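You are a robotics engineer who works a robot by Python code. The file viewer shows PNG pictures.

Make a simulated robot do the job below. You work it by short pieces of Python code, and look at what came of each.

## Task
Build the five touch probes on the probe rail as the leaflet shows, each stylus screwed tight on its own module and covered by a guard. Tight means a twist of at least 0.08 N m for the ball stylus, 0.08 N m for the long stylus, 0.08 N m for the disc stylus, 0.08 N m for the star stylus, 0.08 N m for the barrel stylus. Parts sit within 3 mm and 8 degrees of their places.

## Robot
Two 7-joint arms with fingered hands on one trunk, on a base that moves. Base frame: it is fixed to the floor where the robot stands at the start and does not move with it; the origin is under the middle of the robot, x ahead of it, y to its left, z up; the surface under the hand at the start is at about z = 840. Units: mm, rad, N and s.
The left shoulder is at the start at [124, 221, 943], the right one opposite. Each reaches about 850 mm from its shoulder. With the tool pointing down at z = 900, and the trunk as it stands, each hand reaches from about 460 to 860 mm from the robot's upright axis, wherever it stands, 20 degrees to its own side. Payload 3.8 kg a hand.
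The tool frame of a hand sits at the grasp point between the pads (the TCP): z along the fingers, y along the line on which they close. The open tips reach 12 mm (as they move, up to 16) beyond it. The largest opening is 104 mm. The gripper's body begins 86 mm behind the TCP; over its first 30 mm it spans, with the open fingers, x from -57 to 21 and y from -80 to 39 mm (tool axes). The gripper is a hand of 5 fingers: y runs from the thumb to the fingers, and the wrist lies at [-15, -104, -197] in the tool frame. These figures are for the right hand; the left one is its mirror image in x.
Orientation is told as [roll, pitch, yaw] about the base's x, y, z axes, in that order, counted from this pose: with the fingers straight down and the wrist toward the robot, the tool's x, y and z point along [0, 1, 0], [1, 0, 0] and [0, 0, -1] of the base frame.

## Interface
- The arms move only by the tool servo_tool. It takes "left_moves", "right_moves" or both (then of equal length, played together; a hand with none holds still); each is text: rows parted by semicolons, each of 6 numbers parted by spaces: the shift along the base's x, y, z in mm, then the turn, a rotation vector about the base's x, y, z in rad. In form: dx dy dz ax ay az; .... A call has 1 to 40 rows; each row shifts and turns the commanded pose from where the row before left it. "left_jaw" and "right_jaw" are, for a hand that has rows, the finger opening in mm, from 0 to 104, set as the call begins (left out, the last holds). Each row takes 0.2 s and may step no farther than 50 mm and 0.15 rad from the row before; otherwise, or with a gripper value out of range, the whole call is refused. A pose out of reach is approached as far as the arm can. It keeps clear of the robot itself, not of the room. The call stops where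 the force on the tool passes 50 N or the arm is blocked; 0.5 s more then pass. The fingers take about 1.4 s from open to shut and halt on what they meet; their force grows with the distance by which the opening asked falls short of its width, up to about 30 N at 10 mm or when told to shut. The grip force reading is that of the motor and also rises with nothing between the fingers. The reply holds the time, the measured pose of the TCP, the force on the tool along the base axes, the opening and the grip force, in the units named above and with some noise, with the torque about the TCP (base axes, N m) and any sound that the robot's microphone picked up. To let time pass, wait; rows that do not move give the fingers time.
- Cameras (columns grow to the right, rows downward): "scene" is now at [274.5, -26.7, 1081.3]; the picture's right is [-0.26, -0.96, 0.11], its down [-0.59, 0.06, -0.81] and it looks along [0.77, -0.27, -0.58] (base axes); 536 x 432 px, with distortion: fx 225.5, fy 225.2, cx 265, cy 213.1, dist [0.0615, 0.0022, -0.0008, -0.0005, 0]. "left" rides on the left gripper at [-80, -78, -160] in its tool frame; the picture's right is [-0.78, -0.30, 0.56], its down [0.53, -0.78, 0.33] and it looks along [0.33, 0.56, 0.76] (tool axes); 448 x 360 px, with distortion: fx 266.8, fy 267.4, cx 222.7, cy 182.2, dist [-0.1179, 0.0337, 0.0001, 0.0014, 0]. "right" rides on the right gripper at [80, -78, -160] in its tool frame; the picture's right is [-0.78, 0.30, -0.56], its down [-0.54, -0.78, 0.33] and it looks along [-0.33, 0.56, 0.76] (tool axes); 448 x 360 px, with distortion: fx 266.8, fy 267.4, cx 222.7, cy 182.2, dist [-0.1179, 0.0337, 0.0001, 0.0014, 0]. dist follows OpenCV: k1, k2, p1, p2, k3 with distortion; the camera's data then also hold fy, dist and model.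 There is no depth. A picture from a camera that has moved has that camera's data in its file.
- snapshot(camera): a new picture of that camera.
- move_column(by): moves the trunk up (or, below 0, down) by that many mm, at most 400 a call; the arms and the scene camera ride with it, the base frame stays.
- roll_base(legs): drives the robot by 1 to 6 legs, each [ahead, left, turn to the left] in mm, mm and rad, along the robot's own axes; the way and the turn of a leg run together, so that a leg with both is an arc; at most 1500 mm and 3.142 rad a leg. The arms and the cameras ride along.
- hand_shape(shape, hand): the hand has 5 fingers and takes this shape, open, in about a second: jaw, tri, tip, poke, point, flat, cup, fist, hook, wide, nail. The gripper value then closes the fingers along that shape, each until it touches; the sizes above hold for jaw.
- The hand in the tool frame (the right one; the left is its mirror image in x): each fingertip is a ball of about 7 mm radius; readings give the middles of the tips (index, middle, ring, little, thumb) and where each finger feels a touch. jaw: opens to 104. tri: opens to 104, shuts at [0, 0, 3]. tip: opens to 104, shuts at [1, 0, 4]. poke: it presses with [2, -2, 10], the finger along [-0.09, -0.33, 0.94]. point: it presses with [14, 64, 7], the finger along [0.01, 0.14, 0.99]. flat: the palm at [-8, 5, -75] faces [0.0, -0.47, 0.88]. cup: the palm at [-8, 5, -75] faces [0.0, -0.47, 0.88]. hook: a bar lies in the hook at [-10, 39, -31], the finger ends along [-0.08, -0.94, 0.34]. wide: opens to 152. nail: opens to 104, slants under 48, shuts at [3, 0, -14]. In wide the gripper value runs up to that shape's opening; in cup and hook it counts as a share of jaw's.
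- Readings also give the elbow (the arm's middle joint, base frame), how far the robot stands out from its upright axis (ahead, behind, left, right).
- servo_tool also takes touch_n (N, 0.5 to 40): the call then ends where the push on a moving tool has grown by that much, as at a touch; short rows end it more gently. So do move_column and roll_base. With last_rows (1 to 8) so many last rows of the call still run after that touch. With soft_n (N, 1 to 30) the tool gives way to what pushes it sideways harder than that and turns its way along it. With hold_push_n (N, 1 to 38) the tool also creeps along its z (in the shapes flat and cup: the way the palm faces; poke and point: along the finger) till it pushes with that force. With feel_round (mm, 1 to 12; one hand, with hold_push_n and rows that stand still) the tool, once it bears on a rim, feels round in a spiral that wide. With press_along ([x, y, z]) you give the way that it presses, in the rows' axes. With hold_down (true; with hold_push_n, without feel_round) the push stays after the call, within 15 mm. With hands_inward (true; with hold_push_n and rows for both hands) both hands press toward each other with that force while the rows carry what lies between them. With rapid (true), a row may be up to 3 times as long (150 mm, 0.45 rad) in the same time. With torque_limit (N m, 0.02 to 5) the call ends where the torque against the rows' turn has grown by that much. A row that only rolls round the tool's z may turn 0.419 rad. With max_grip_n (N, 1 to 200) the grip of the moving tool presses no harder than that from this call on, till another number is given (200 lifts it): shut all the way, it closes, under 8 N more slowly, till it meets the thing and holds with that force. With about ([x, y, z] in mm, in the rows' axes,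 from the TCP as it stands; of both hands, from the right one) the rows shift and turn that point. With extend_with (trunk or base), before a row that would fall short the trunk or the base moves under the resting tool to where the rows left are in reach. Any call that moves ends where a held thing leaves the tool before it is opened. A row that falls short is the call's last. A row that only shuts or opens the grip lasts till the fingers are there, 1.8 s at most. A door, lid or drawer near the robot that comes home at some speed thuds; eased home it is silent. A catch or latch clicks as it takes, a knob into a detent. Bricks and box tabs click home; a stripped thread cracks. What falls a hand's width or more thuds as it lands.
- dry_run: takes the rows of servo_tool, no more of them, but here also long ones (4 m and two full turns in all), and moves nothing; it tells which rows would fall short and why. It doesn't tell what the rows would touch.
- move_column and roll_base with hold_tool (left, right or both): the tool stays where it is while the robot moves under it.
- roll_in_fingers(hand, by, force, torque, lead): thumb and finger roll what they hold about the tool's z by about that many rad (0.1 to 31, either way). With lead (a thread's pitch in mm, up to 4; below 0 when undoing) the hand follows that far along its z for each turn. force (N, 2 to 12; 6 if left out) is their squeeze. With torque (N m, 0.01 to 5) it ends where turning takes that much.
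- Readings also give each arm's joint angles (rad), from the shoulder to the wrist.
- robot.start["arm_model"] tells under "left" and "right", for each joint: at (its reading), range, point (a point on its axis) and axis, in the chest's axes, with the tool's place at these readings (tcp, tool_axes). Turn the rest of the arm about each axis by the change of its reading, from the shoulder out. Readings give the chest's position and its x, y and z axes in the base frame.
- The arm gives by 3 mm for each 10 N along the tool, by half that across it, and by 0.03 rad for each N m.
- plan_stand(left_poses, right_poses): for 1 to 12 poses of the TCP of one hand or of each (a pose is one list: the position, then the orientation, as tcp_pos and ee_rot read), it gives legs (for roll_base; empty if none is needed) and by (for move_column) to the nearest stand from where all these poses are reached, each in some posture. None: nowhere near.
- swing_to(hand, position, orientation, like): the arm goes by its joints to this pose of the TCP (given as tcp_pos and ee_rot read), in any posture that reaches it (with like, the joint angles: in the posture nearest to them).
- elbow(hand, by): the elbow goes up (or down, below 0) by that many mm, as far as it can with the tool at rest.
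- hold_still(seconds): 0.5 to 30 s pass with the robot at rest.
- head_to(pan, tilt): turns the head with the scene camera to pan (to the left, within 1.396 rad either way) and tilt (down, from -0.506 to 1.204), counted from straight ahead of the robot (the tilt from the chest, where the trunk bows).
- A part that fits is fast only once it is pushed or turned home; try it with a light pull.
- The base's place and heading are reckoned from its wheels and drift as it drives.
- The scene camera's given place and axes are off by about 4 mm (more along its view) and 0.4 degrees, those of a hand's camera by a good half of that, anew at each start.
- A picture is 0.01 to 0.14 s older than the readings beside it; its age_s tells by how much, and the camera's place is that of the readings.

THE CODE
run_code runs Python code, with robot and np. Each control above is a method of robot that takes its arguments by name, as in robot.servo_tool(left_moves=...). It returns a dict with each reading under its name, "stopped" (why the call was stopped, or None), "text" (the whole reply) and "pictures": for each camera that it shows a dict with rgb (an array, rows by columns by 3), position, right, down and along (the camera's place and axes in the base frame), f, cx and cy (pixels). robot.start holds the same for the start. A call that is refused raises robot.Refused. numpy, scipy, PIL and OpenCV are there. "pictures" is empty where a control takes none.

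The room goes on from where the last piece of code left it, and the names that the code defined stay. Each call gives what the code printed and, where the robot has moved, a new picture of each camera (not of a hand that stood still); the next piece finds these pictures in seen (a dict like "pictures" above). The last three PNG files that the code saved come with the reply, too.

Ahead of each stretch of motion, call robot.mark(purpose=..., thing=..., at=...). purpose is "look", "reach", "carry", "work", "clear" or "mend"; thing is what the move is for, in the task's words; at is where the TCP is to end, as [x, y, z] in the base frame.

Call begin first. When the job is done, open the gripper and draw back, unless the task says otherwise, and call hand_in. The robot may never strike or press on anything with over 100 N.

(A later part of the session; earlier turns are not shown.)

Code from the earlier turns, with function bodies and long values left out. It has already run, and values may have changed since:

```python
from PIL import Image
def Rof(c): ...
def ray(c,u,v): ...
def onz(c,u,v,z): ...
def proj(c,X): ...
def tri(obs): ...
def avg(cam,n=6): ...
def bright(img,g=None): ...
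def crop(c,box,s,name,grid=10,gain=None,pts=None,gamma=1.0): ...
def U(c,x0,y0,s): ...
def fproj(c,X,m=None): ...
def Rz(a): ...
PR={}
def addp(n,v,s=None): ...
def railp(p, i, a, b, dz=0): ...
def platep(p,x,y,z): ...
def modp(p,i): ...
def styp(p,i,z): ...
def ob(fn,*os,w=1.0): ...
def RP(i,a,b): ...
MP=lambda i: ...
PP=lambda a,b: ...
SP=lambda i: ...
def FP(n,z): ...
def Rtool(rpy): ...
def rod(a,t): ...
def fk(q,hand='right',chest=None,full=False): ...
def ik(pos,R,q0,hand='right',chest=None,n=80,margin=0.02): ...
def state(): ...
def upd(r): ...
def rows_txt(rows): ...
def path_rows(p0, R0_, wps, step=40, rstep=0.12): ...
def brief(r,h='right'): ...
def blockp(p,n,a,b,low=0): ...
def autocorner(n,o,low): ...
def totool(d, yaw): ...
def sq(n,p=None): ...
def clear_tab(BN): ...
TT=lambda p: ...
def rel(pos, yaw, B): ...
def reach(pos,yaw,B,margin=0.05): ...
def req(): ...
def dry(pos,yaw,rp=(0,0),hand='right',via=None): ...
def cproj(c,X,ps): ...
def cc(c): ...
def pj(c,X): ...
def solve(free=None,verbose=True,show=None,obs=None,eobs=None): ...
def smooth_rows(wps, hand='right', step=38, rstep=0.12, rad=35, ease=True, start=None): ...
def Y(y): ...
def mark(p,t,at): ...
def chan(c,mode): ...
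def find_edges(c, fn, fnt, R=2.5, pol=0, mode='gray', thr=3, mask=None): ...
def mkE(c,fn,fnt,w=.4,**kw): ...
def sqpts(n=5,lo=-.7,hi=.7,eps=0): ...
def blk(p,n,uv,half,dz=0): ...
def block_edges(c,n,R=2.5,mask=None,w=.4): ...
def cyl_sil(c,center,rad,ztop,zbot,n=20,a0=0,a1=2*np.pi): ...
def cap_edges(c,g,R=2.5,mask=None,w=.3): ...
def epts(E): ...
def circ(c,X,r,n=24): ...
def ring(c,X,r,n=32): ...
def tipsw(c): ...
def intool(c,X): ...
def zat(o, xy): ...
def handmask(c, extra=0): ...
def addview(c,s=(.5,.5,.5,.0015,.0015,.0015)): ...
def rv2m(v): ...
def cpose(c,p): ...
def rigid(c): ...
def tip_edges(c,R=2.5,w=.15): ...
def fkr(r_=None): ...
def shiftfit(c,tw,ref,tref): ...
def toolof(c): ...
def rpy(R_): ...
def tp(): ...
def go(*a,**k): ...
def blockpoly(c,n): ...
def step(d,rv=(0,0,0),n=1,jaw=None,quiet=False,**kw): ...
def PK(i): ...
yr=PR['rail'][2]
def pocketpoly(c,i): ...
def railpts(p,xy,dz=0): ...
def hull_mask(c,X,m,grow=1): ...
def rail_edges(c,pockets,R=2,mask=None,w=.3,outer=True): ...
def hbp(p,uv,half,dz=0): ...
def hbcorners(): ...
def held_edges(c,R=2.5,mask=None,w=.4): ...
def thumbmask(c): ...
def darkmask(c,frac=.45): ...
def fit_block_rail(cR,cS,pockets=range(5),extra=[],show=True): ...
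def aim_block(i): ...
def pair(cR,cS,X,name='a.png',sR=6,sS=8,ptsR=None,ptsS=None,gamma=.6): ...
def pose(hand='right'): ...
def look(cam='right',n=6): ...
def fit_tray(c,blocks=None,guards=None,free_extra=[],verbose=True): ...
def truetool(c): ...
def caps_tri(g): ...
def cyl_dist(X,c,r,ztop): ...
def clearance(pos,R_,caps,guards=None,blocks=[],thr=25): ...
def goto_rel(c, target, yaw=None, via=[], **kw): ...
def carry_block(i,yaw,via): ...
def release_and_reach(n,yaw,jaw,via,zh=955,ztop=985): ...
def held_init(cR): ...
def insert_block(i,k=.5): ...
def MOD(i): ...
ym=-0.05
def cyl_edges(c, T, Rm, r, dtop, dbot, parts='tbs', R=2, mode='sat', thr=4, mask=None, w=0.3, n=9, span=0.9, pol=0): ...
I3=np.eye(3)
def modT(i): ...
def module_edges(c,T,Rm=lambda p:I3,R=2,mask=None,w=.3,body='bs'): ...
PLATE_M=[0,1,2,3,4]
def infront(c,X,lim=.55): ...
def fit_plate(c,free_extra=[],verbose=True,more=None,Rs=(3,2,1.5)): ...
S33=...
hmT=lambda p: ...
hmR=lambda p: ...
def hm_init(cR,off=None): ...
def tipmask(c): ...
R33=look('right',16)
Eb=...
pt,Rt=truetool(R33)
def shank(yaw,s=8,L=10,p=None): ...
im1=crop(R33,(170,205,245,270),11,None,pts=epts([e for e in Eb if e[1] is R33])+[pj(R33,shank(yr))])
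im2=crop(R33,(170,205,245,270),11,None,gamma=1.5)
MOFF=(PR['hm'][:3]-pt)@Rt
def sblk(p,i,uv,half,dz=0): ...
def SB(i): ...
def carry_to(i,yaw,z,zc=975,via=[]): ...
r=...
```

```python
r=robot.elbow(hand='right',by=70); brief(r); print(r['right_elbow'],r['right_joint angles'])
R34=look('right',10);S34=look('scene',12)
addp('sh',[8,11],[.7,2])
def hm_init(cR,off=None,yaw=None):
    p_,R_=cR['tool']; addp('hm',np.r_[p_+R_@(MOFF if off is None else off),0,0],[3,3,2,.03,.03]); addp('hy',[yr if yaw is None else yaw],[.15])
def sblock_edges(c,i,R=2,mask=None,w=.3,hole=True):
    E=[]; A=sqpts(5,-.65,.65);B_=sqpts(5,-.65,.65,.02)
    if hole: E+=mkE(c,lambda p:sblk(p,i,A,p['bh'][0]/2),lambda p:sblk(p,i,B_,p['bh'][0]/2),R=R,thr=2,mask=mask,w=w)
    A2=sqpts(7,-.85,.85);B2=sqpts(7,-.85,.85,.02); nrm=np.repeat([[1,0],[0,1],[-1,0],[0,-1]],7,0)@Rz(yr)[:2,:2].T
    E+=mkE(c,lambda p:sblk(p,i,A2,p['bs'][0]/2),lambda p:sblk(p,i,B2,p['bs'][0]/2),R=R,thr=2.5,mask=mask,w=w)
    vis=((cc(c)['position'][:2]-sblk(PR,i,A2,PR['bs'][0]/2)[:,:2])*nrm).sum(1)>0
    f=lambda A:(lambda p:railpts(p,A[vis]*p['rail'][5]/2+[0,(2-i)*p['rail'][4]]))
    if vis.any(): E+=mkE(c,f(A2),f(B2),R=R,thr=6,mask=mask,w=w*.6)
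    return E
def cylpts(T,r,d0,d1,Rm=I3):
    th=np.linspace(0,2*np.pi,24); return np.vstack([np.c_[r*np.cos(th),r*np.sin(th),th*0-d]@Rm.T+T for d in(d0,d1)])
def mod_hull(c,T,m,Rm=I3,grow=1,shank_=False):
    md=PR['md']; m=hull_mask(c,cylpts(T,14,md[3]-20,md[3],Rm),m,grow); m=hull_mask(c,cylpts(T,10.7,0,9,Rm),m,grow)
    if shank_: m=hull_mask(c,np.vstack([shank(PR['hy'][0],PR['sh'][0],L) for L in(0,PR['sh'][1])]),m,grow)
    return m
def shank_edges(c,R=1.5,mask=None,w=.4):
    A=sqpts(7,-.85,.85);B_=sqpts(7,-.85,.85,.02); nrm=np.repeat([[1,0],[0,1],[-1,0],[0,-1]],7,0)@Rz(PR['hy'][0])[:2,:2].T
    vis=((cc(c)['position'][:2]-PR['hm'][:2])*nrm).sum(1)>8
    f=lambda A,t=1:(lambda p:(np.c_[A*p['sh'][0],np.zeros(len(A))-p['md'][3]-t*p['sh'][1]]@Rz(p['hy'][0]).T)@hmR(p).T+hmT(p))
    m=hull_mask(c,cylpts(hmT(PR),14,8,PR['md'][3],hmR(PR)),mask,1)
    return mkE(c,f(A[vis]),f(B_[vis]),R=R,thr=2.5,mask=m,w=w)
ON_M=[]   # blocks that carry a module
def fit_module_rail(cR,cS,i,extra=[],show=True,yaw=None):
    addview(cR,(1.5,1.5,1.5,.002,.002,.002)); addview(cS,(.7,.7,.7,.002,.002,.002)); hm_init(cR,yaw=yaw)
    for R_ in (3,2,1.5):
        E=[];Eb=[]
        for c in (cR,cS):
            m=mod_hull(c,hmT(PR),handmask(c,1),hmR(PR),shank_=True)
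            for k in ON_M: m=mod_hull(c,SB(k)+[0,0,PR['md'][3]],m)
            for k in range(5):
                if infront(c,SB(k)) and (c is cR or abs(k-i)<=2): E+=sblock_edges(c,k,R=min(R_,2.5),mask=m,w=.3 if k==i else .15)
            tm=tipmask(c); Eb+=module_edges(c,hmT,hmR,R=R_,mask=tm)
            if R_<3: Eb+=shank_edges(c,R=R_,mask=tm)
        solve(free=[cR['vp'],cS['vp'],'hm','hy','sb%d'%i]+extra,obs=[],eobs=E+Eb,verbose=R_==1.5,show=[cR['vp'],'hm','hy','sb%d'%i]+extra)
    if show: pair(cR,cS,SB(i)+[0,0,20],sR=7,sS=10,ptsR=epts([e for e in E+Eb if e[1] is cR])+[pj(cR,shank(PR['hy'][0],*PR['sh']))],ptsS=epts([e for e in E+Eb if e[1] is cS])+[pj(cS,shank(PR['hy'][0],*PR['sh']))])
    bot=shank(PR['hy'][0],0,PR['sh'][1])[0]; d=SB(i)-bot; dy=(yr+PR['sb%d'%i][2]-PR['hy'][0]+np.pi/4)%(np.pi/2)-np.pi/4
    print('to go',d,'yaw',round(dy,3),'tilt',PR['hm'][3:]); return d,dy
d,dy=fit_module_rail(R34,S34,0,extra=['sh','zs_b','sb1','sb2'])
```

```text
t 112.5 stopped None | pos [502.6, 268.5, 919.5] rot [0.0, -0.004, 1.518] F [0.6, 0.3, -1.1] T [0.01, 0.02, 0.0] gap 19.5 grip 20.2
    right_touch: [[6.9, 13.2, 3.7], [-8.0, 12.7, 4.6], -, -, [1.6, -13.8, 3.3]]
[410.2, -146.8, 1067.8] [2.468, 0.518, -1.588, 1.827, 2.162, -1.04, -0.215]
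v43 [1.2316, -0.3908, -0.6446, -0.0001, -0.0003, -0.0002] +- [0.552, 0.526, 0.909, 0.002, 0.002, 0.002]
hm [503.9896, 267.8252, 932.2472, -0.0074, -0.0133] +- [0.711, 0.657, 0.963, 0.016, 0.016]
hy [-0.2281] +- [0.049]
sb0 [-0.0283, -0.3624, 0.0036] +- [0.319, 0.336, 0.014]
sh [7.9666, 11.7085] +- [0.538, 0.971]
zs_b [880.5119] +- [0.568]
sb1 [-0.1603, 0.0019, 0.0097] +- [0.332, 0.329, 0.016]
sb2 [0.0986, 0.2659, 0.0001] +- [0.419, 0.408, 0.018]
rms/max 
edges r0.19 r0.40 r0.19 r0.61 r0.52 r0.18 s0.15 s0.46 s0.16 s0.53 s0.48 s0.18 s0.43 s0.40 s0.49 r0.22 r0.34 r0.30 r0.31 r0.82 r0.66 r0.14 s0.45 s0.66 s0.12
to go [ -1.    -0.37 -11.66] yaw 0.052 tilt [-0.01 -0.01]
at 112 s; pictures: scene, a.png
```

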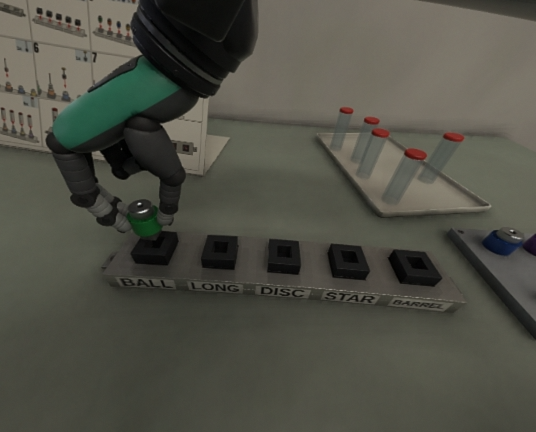

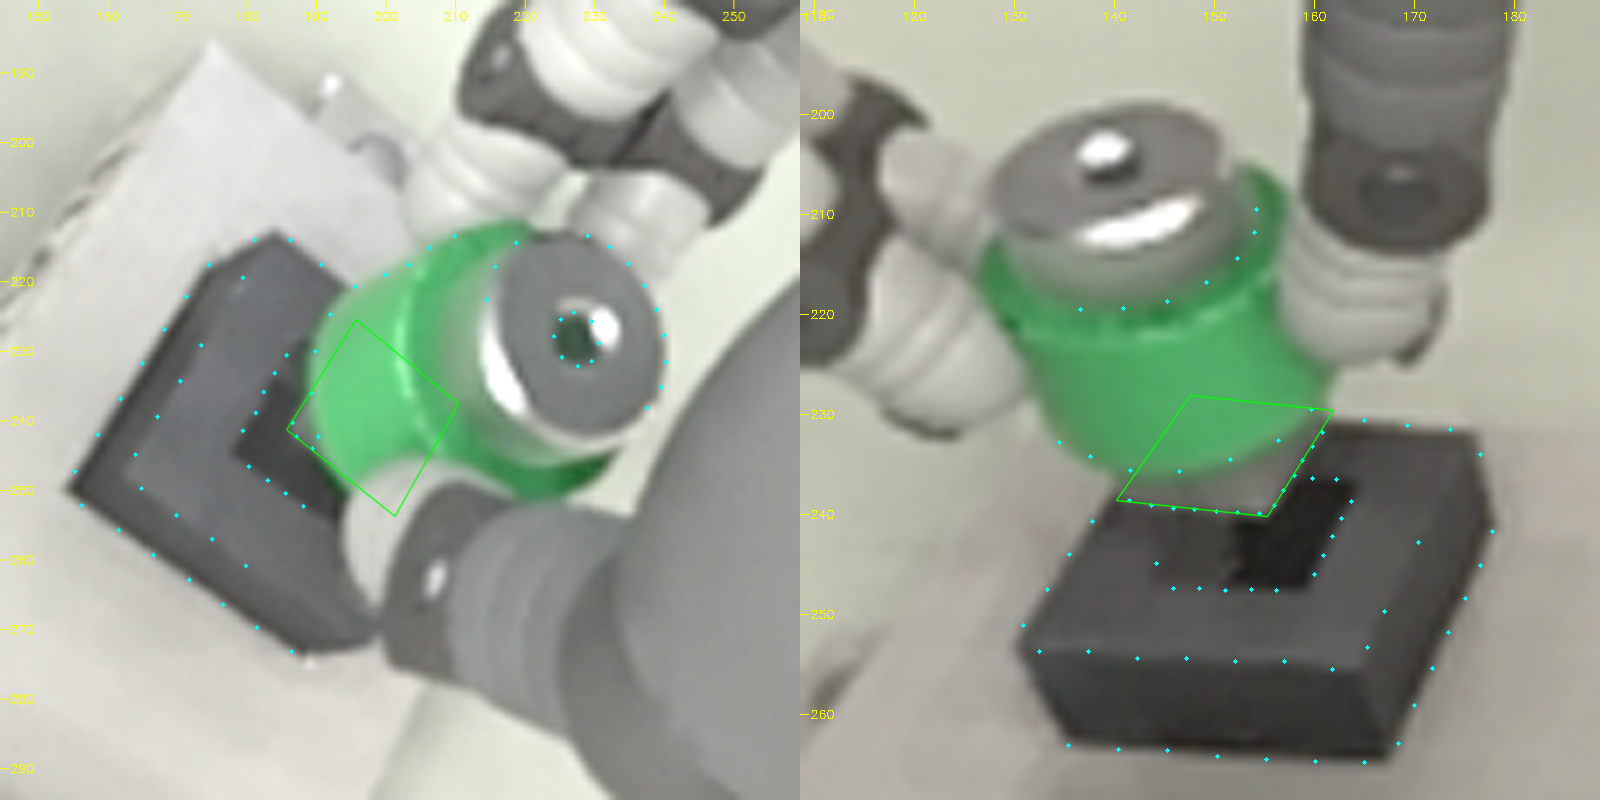

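```python
def insert_mod(i,d,dy,k=.5,ky=.85):
    rv=np.r_[-k*PR['hm'][3:5],ky*dy]; p_,R_=pose(); d=d-np.cross(rv,R_@MOFF+[0,0,-40])
    h=-d[2]; a=max(h-5,2); z0=p_[2]
    rows=[np.r_[d[0]/2,d[1]/2,-a/2,rv/2]]*2+[np.r_[0,0,-(h-a+17)/8,0,0,0]]*8
    r=robot.servo_tool(right_moves=rows_txt(rows),touch_n=5); brief(r); p_,_=tp()
    depth=z0-p_[2]-h; print('depth in hole %.1f'%depth, r['right_elbow']); return depth
dep=insert_mod(0,d,dy)
R35=look();S35=look('scene'); pair(R35,S35,SB(0)+[0,0,12],sR=7,sS=10)
```

```text
t 114.9 stopped stopped in row 10 (right hand): the force on the tool changed by as much as was asked; the commanded pose now lies on the row's line, as far along as the tool got | pos [503.3, 267.0, 896.5] rot [0.009, -0.004, 1.56] F [0.0, -0.4, 0.1] T [-0.03, -0.02, 0.01] gap 19.7 grip 19.9
    right_touch: [[6.0, 11.7, 3.2], [-6.8, 12.6, 2.9], -, -, [-0.3, -14.2, 3.7]]
    right joints allow a turn about the tool's z of: [2.618, -2.094]
    stopped in row 10 (right hand): the force on the tool changed by as much as was asked; the commanded pose now lies on the row's line, as far along as the tool got
    true tool [503.1 267.  896.7] [0.009, -0.004, 1.559]
depth in hole 11.1 [416.0, -145.1, 1053.7]
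at 115 s; pictures: scene, right, a.png
```

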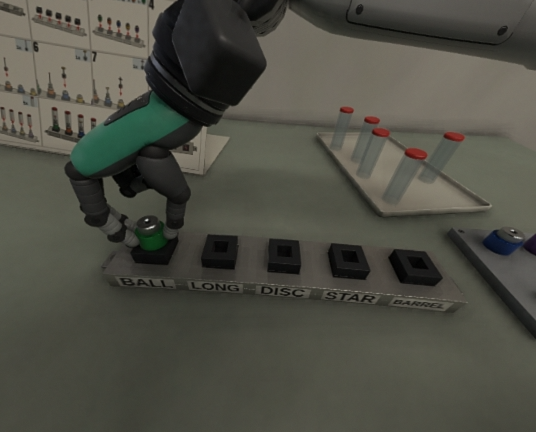

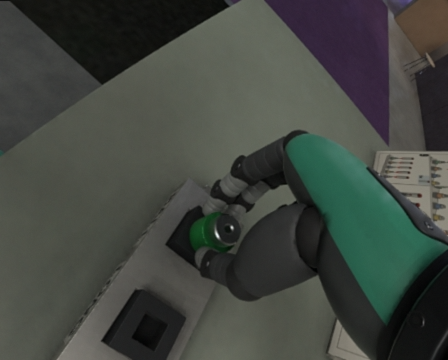

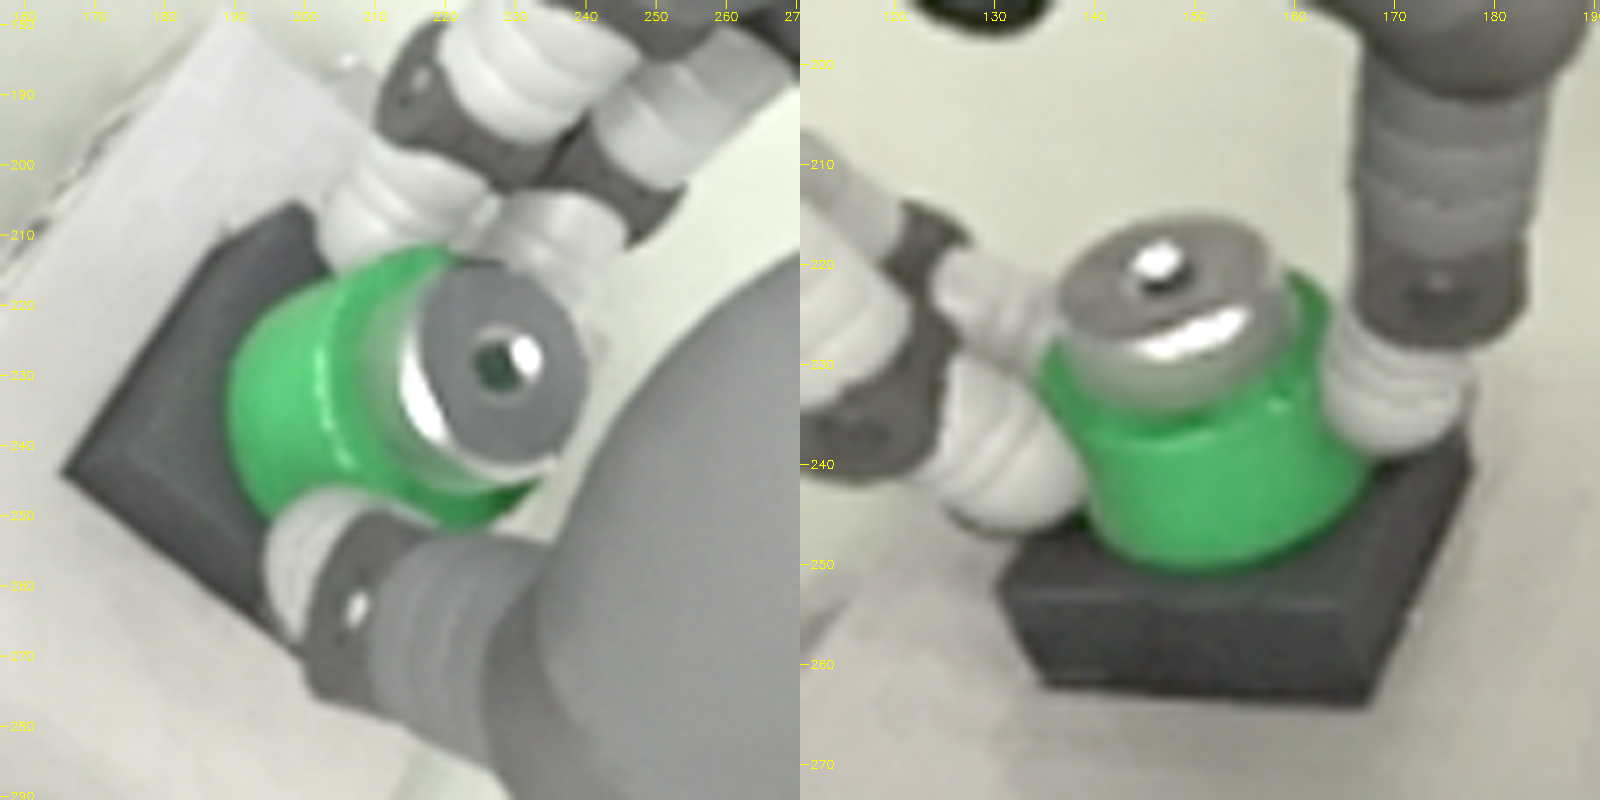

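```python
mark('work','green module: press home',np.r_[SB(0)[:2],895])
r=step([0,0,0],n=5,hold_push_n=14)
Sa=look('scene')
r=robot.servo_tool(right_moves=rows_txt([[0,0,2.4,0,0,0]]*4+[[0]*6]*3)); brief(r); tp()
Sb=look('scene')
Image.fromarray(np.hstack([crop(c,(120,205,190,275),10,None,gamma=.7) for c in(Sa,Sb)])).save('a.png')
```

```text
t 116.3 stopped None | pos [502.4, 267.9, 895.1] rot [0.005, -0.01, 1.559] F [-1.4, -1.3, 12.0] T [-0.02, 0.03, -0.04] gap 20.0 grip 20.3
    right_mean force: [-0.45, -1.32, 11.08]
    right_touch: [[7.2, 11.5, 4.9], [-6.9, 12.3, 3.0], -, -, [-0.4, -14.0, 3.4]]
    right joints allow a turn about the tool's z of: [2.618, -2.094]
    true tool [502.9 267.3 896. ] [0.004, -0.009, 1.558]
t 117.8 stopped None | pos [502.8, 268.6, 898.5] rot [0.006, -0.009, 1.557] F [-2.0, -0.6, -0.7] T [-0.01, 0.03, 0.01] gap 20.0 grip 19.5
    right_mean force: [-0.54, 0.2, -0.75]
    right_touch: [[7.0, 12.2, 4.2], [-6.2, 12.7, 2.6], -, -, [-0.3, -14.9, 2.0]]
    right joints allow a turn about the tool's z of: [2.618, -2.094]
    true tool [503.2 268.2 898.4] [0.005, -0.008, 1.557]
at 118 s; pictures: scene, a.png
```

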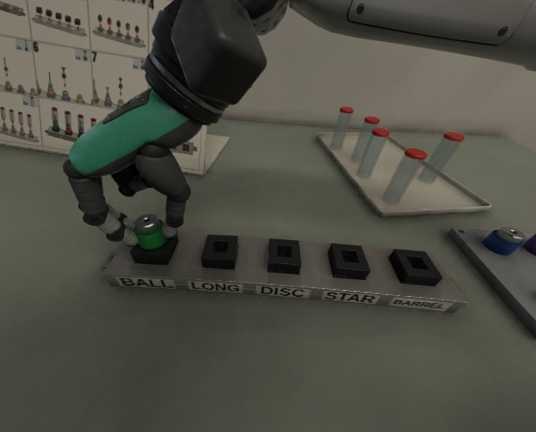

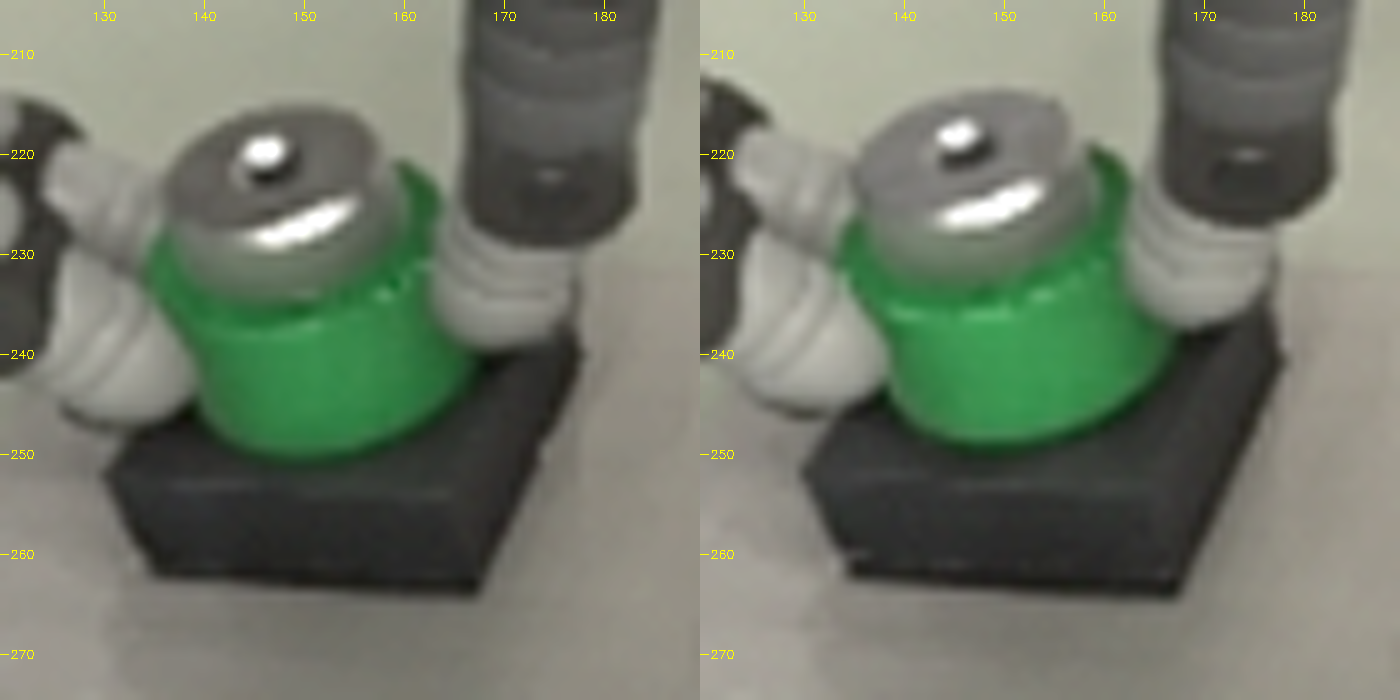

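```python
r=robot.servo_tool(right_moves=rows_txt([[0,-.4,-2,0,0,0]]+[[0,0,-2,0,0,0]]*3),touch_n=4); brief(r)
ON_M.append(0)
MN=['blue','purple','green','yellow','orange']; RN=['BALL','LONG','DISC','STAR','BARREL']
def release_to_module(j,name):
    p_,R_=pose()
    mark('clear',name,np.r_[p_[:2],950])
    step([0,0,0],jaw=44,quiet=True)
    mark('reach',MN[j]+' module',np.r_[MOD(j)[:2],872])
    return go([(np.r_[p_[:2],975],R_),(np.r_[MOD(j)[:2]+[10,0],975],Y(ym)),(np.r_[MOD(j)[:2],920],Y(ym))],rad=40,rstep=.14)
r=release_to_module(4,'green module')
R36=look();S36=look('scene'); E=fit_plate(R36); print(truetool(R36)[0],MOD(4))
crop(R36,(0,110,300,360),5,'a.png',gamma=.7,grid=20,pts=epts(E))
```

```text
t 119.1 stopped stopped in row 4 (right hand): the force on the tool changed by as much as was asked; the commanded pose now lies on the row's line, as far along as the tool got | pos [503.1, 268.3, 896.4] rot [0.005, -0.009, 1.558] F [-1.0, 0.1, -0.2] T [-0.01, 0.0, 0.0] gap 19.6 grip 20.2
    right_touch: [[6.7, 11.5, 4.0], [-7.2, 12.7, 3.7], -, -, [0.1, -14.2, 3.5]]
    right joints allow a turn about the tool's z of: [2.618, -2.094]
    stopped in row 4 (right hand): the force on the tool changed by as much as was asked; the commanded pose now lies on the row's line, as far along as the tool got
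t 120.6 stopped None | pos [503.4, 268.2, 896.0] rot [0.005, -0.009, 1.558] F [0.6, 0.6, 0.0] T [-0.02, 0.0, 0.01] gap 43.5 grip 0.1
    right_mean force: [-0.27, -0.11, 0.36]
    right joints allow a turn about the tool's z of: [2.618, -2.094]
t 125.3 stopped None | pos [448.9, -368.8, 920.7] rot [-0.002, 0.004, -0.044] F [0.8, -0.1, -0.3] T [0.0, -0.02, 0.02] gap 43.6 grip 0.1
    right joints allow a turn about the tool's z of: [1.222, -1.047]
    elbow [101.1, -309.7, 909.1] q [2.555, 1.95, -1.424, 1.826, 1.587, -1.641, -0.084]
    true tool [ 448.7 -369.3  920.5] [-0.002, 0.004, -0.046]
v45 [0.4638, 1.3343, 2.0792, 0.0005, -0.0008, 0.0011] +- [0.43, 0.464, 0.421, 0.002, 0.002, 0.001]
rms/max 
edges r0.18 r0.68 r0.48 r0.18 r0.38 r0.74 r0.11 r0.43 r0.38 r0.28 r0.87 r0.58 r0.12 r0.46 r0.64 r0.23 r0.41 r0.75
[ 449.35 -367.8   922.56] [ 448.92 -369.26  885.26]
at 125 s; pictures: scene, right, a.png
```

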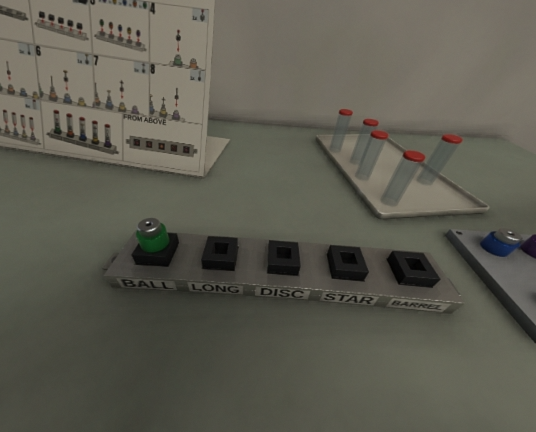

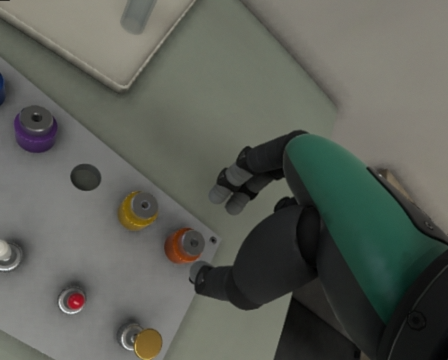

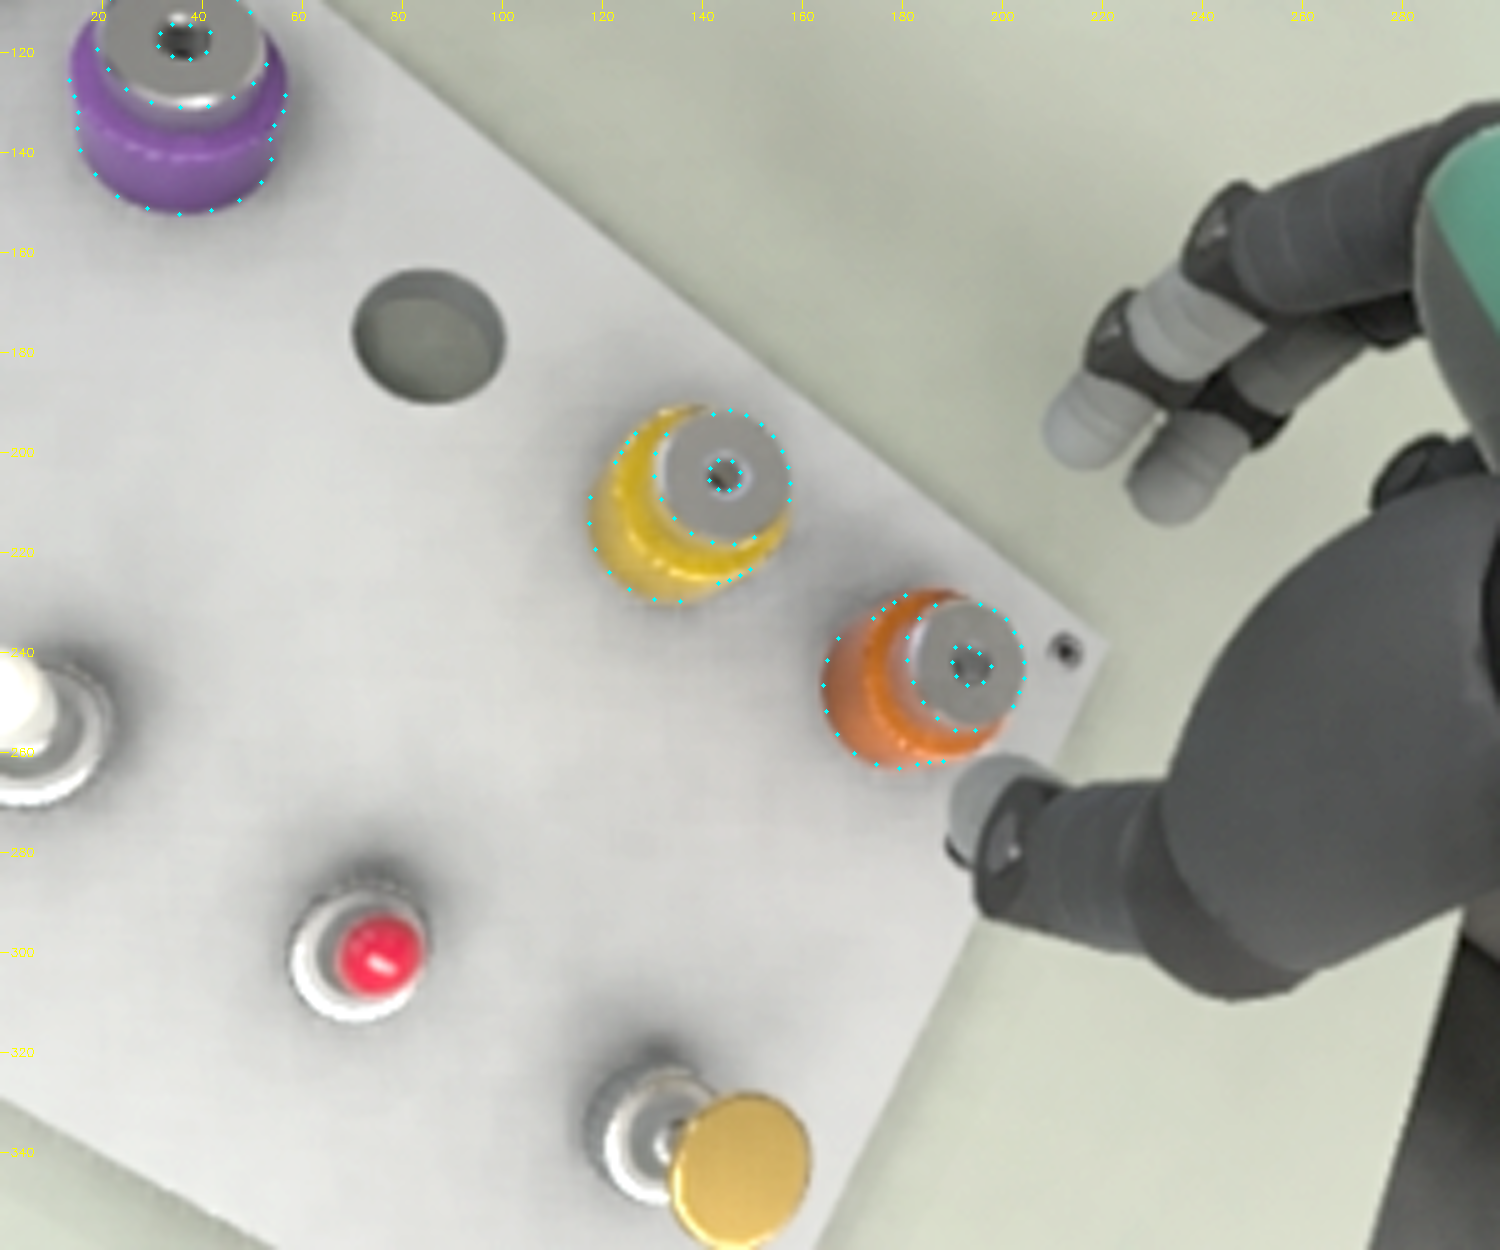

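```python
def pick_module(j,c):
    global MOFF
    tgt=np.r_[modT(j)(PR)[:2],872.0]
    goto_rel(c,tgt,ym,step=16)
    c2=look(); fit_plate(c2,verbose=False); pt,Rt=truetool(c2); e=tgt-pt; print('at grasp, off by',e)
    if np.linalg.norm(e)>5: return None
    if abs(e[2])>2.2 or np.linalg.norm(e[:2])>1.8:
        step(e); c2=look(); fit_plate(c2,verbose=False); pt,Rt=truetool(c2); print('now off by',tgt-pt)
    r=step([0,0,0],jaw=10,quiet=True)
    if r['right_grasp_force']<12: return None
    MOFF=np.array([0,0.3,pt[2]-MOD(j)[2]]); PLATE_M.remove(j); return rpy(Rt)[2]
def carry_to(i,yaw,z,zc=975,via=[]):
    p_,R_=pose(); t=SB(i)[:2]-(Y(yaw)@MOFF)[:2]-[1,0]
    rows=[np.r_[0,0,5,0,0,0],np.r_[0,0,12,0,0,0]]
    rows+=smooth_rows([(np.r_[p_[:2],zc],R_)]+[(v,None) for v in via]+[(np.r_[t,zc-5],Y(yaw)),(np.r_[t,z],Y(yaw))],rad=40,rstep=0.14,start=(p_+[0,0,17],R_))
    tx=robot.dry_run(right_moves=rows_txt(rows))['text']
    if not tx.startswith('every row'): print('NOT MOVED',tx); return None
    r=robot.servo_tool(right_moves=rows_txt(rows)); brief(r); print('    elbow',r['right_elbow'],r['right_joint angles']); tp(); return r
yp=pick_module(4,R36)
if yp is not None:
    mark('carry','orange module to the LONG block',np.r_[SB(1)[:2],897])
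    r=carry_to(1,yp+np.pi/2+0.02,919)
    if r:
        R37=look('right',10);S37=look('scene',12)
        d,dy=fit_module_rail(R37,S37,1)
```

```text
t 126.8 stopped None | pos [448.5, -371.2, 870.1] rot [-0.004, -0.001, -0.055] F [0.8, 0.2, 0.0] T [0.03, 0.01, 0.04] gap 43.6 grip 0.0
    right joints allow a turn about the tool's z of: [1.396, -1.396]
    elbow [77.2, -299.9, 894.2] q [2.505, 2.059, -1.513, 1.906, 1.573, -1.494, -0.11]
    true tool [ 448.4 -370.7  869.9] [-0.004, -0.002, -0.054]
at grasp, off by [-0.08  0.55  1.53]
t 128.1 stopped None | pos [448.6, -371.2, 870.2] rot [-0.003, -0.004, -0.052] F [-0.4, 0.1, -0.7] T [0.01, 0.0, 0.03] gap 20.2 grip 19.9
    right_mean force: [0.14, 0.0, 0.12]
    right_touch: [[7.1, 12.6, 4.0], [-7.6, 13.1, 4.3], -, -, [0.7, -14.4, 2.9]]
    right joints allow a turn about the tool's z of: [1.396, -1.396]
t 133.0 stopped None | pos [489.9, 194.6, 918.3] rot [0.004, -0.001, 1.539] F [-0.1, 0.0, -0.2] T [-0.02, -0.02, 0.04] gap 19.7 grip 19.8
    right_touch: [[7.2, 13.8, 4.1], [-6.8, 12.9, 3.8], -, -, [1.4, -13.1, 3.6]]
    right joints allow a turn about the tool's z of: [1.745, -2.443]
    elbow [386.9, -205.5, 1030.5] [2.353, 0.759, -1.447, 1.983, 2.14, -1.175, -0.262]
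    true tool [489.4 194.5 918.7] [0.004, -0.0, 1.537]
v47 [1.3407, -0.2411, -0.5862, 0.0002, -0.0004, -0.0007] +- [0.513, 0.462, 0.784, 0.002, 0.002, 0.002]
hm [489.6581, 194.4427, 933.4163, 0.0059, -0.0048] +- [0.55, 0.485, 0.728, 0.014, 0.011]
hy [-0.2008] +- [0.056]
sb1 [-0.3508, -0.3361, 0.0205] +- [0.265, 0.272, 0.016]
rms/max 
edges r0.83 r0.16 r0.14 r0.45 r0.15 r0.24 r0.72 r0.23 s0.64 s0.17 s0.61 s0.86 s0.14 s0.28 s0.44 s0.41 s0.19 s0.36 s0.14 r0.35 r0.38 r0.25 r0.12 r0.95 r0.79 r0.76 s0.16 s0.40 s0.15
to go [  0.15  -0.16 -12.83] yaw 0.042 tilt [ 0.01 -0.  ]
at 133 s; pictures: scene, right, a.png
```

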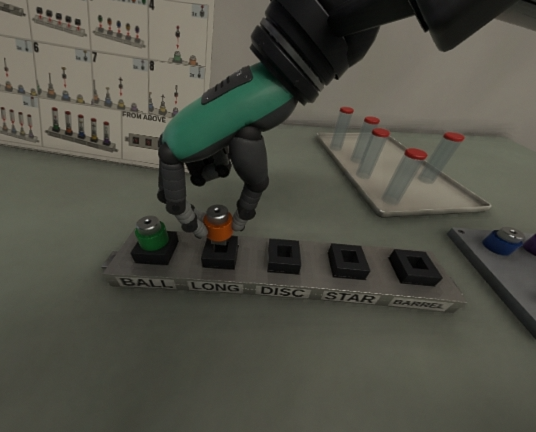

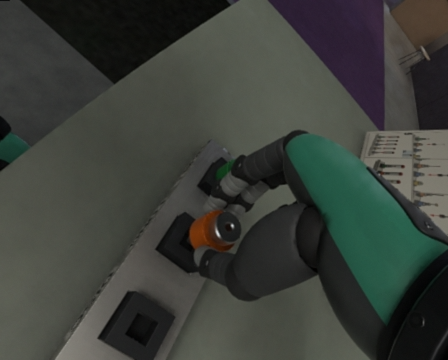

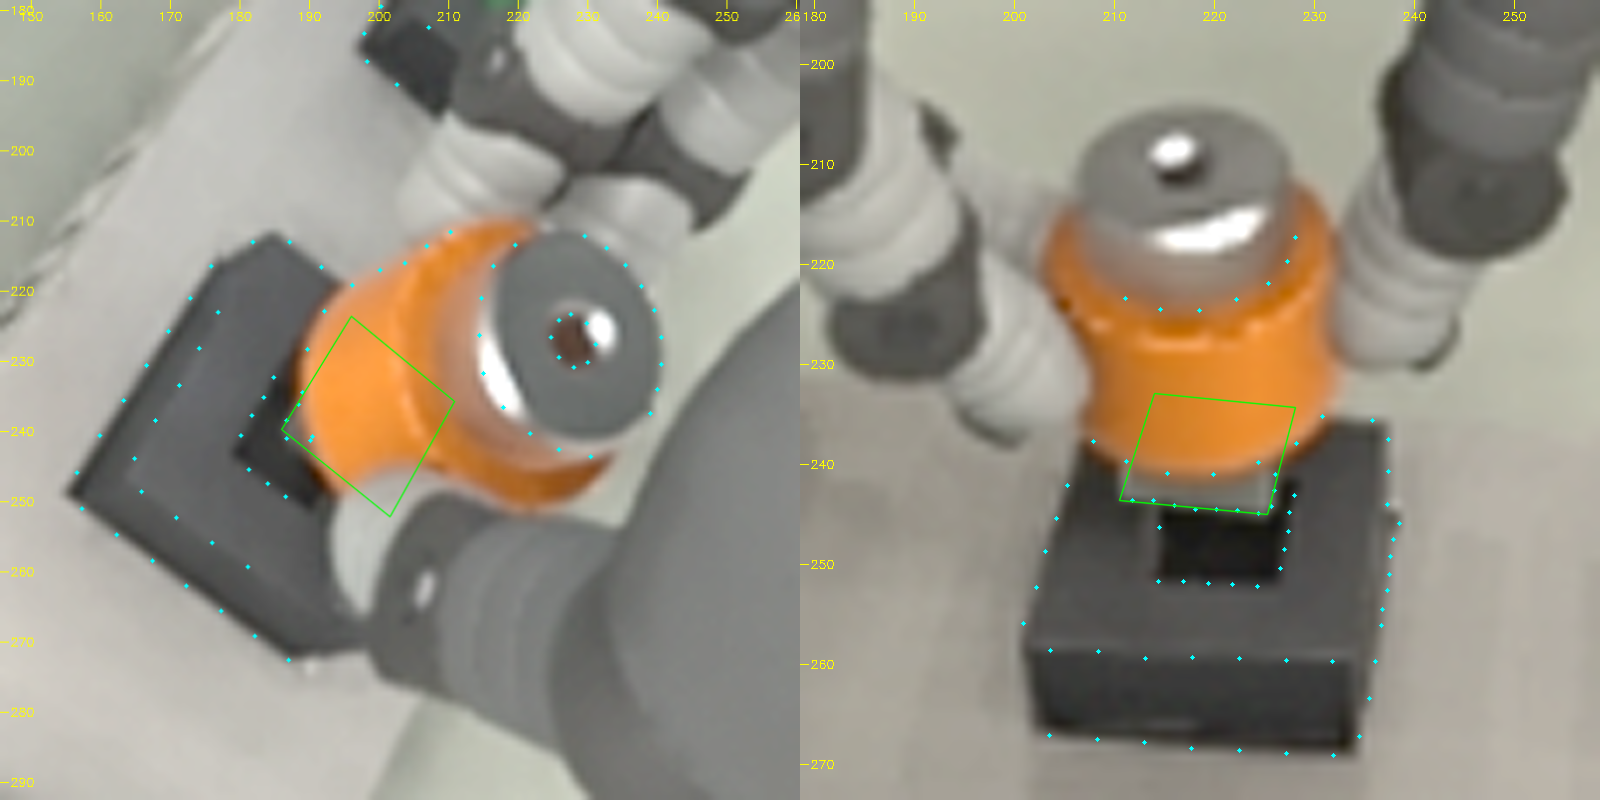

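```python
dep=insert_mod(1,d,dy)
R38=look();S38=look('scene'); pair(R38,S38,SB(1)+[0,0,12],sR=7,sS=10)
```

```text
t 135.6 stopped stopped in row 10 (right hand): the force on the tool changed by as much as was asked; the commanded pose now lies on the row's line, as far along as the tool got | pos [489.9, 195.5, 895.0] rot [0.009, 0.008, 1.575] F [0.0, 0.0, 0.4] T [0.02, 0.0, 0.0] gap 19.7 grip 19.8
    right_touch: [[6.2, 12.8, 4.0], [-7.0, 12.5, 4.5], -, -, [1.2, -14.0, 3.3]]
    right joints allow a turn about the tool's z of: [3.491, -2.618]
    stopped in row 10 (right hand): the force on the tool changed by as much as was asked; the commanded pose now lies on the row's line, as far along as the tool got
    true tool [489.1 195.1 895.2] [0.008, 0.008, 1.574]
depth in hole 10.7 [389.3, -208.0, 1022.6]
at 136 s; pictures: scene, right, a.png
```

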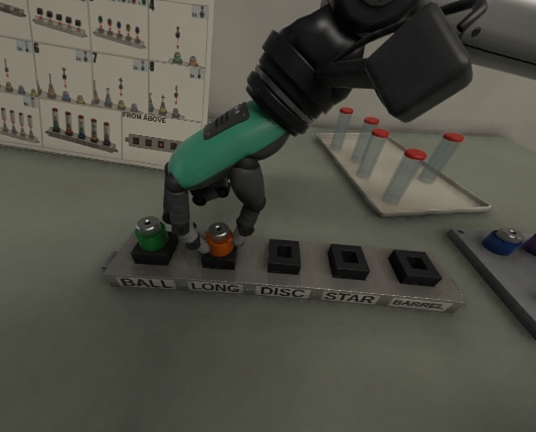

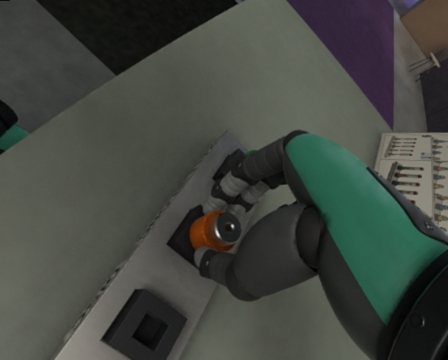

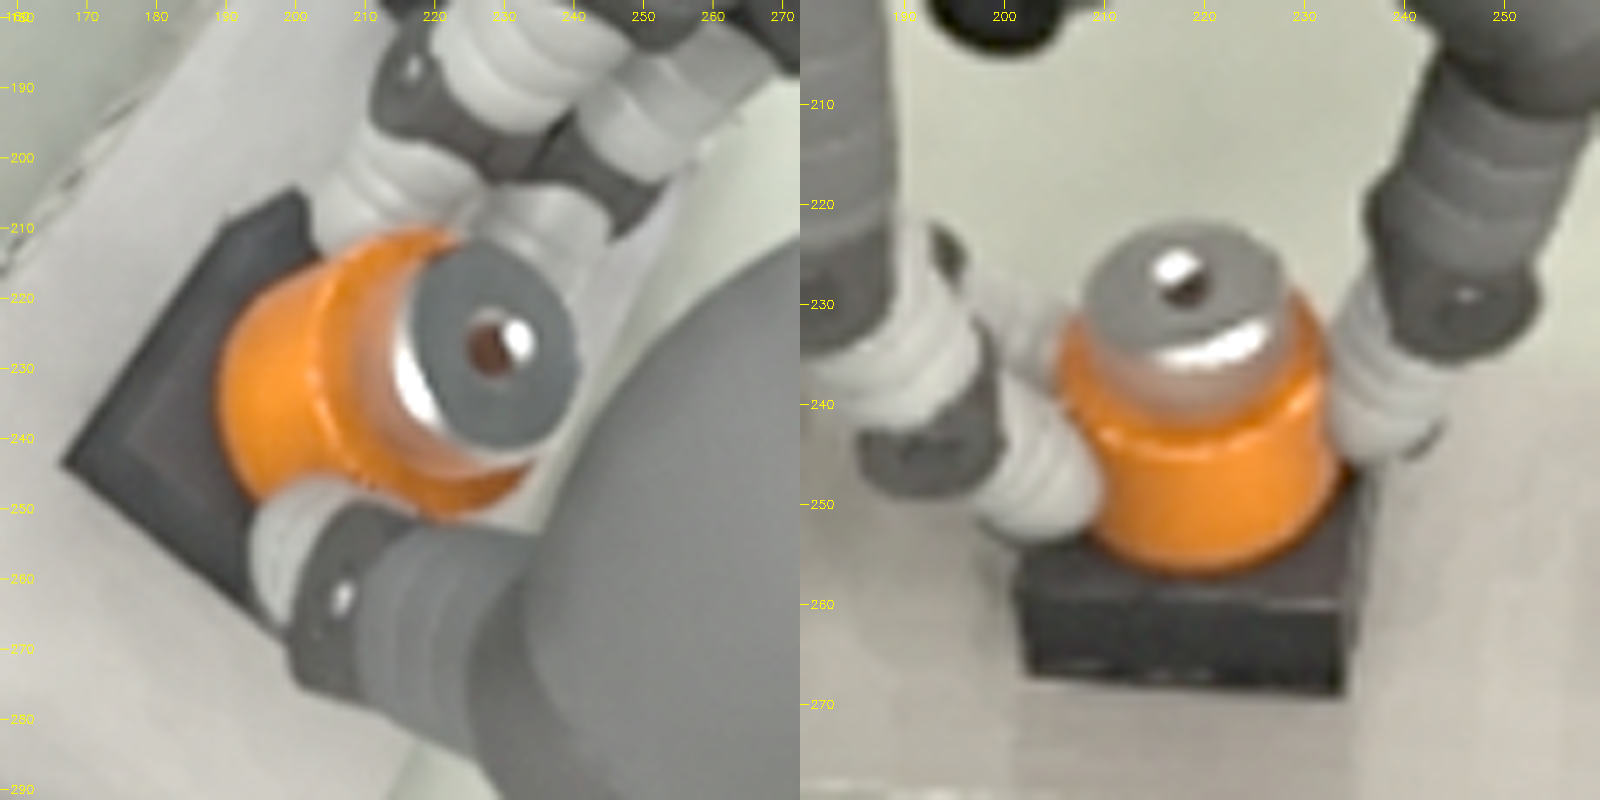

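```python
ON_M.append(1)
def module_cycle(j,i,prev):
    global d,dy,cR,cS
    r=release_to_module(j,prev)
    if not r: return
    c=look(); fit_plate(c); print(truetool(c)[0],MOD(j))
    if np.linalg.norm(truetool(c)[0][:2]-MOD(j)[:2])>5: return
    yp=pick_module(j,c)
    if yp is None: return
    mark('carry','%s module to the %s block'%(MN[j],RN[i]),np.r_[SB(i)[:2],896])
    r=carry_to(i,yp+np.pi/2+0.03,919)
    if r:
        cR=look('right',10);cS=look('scene',12)
        d,dy=fit_module_rail(cR,cS,i)
module_cycle(0,2,'orange module')
```

```text
t 137.3 stopped None | pos [489.4, 195.8, 894.5] rot [0.007, 0.008, 1.575] F [-0.2, 0.3, 0.4] T [0.0, -0.01, 0.0] gap 44.2 grip 0.1
    right_mean force: [-0.02, -0.07, 0.37]
    right joints allow a turn about the tool's z of: [3.491, -2.618]
t 141.2 stopped None | pos [484.9, -173.8, 920.7] rot [-0.004, 0.001, -0.046] F [0.1, 0.0, -0.9] T [0.03, 0.0, 0.02] gap 44.2 grip 0.0
    right joints allow a turn about the tool's z of: [0.698, -2.094]
    elbow [143.0, -321.0, 933.1] q [2.464, 1.778, -1.375, 2.292, 1.59, -1.588, 0.552]
    true tool [ 485.3 -174.8  920.9] [-0.005, 0.001, -0.046]
v49 [1.3253, 1.1295, 0.4048, -0.0001, -0.0006, 0.001] +- [0.519, 0.453, 0.637, 0.002, 0.002, 0.002]
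rms/max 
edges r0.12 r0.33 r0.57 r0.45 r0.24 r0.92 r0.55 r0.24 r0.30 r0.70 r0.17 r0.61 r0.91
[ 486.84 -173.57  921.33] [ 484.34 -172.84  885.26]
t 142.6 stopped None | pos [481.4, -172.9, 870.3] rot [0.006, 0.0, -0.053] F [-0.5, 0.1, -0.3] T [-0.02, -0.01, -0.04] gap 44.2 grip 0.0
    right joints allow a turn about the tool's z of: [0.873, -2.269]
    elbow [115.2, -312.8, 919.9] q [2.4, 1.892, -1.44, 2.388, 1.527, -1.466, 0.553]
    true tool [ 482.1 -173.5  871. ] [0.004, 0.001, -0.054]
at grasp, off by [1.68 0.55 1.02]
t 143.9 stopped None | pos [481.6, -172.9, 869.8] rot [0.006, 0.0, -0.053] F [1.6, -0.7, -0.3] T [-0.01, -0.01, 0.01] gap 20.9 grip 20.6
    right_mean force: [0.53, -0.19, 0.24]
    right_touch: [[7.6, 12.5, 4.4], [-6.7, 12.8, 3.5], -, -, [1.1, -13.9, 2.5]]
    right joints allow a turn about the tool's z of: [0.873, -2.269]
t 147.9 stopped None | pos [475.8, 121.9, 919.3] rot [0.0, -0.002, 1.551] F [0.8, -0.8, -0.4] T [-0.01, 0.01, -0.02] gap 19.0 grip 20.4
    right_touch: [[8.2, 12.2, 3.7], [-8.0, 13.4, 4.2], -, -, [0.3, -13.8, 2.7]]
    right joints allow a turn about the tool's z of: [1.571, -2.618]
    elbow [342.6, -257.4, 1007.7] [2.34, 1.005, -1.405, 2.093, 2.218, -1.262, -0.384]
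    true tool [475.5 121.5 919. ] [-0.0, -0.002, 1.55]
v51 [1.5603, 0.0834, -0.3579, 0.0003, -0.0005, -0.0012] +- [0.507, 0.454, 0.761, 0.002, 0.002, 0.002]
hm [476.7345, 121.9812, 933.2288, -0.0067, -0.0046] +- [0.495, 0.446, 0.601, 0.014, 0.012]
hy [-0.1293] +- [0.056]
sb2 [0.0492, 0.4329, 0.0025] +- [0.254, 0.263, 0.014]
rms/max 
edges r0.16 r0.18 r0.38 r0.24 r0.25 r0.53 r0.17 s0.71 s0.17 s0.67 s0.17 s0.67 s0.28 s0.50 s0.29 s0.37 s0.08 s0.35 s0.52 s0.11 r0.16 r0.24 r0.43 r0.23 r0.83 r0.58 r0.11 s0.15 s0.44 s0.13
to go [  0.3    0.91 -12.64] yaw -0.048 tilt [-0.01 -0.  ]
at 148 s; pictures: scene, right, a.png
```

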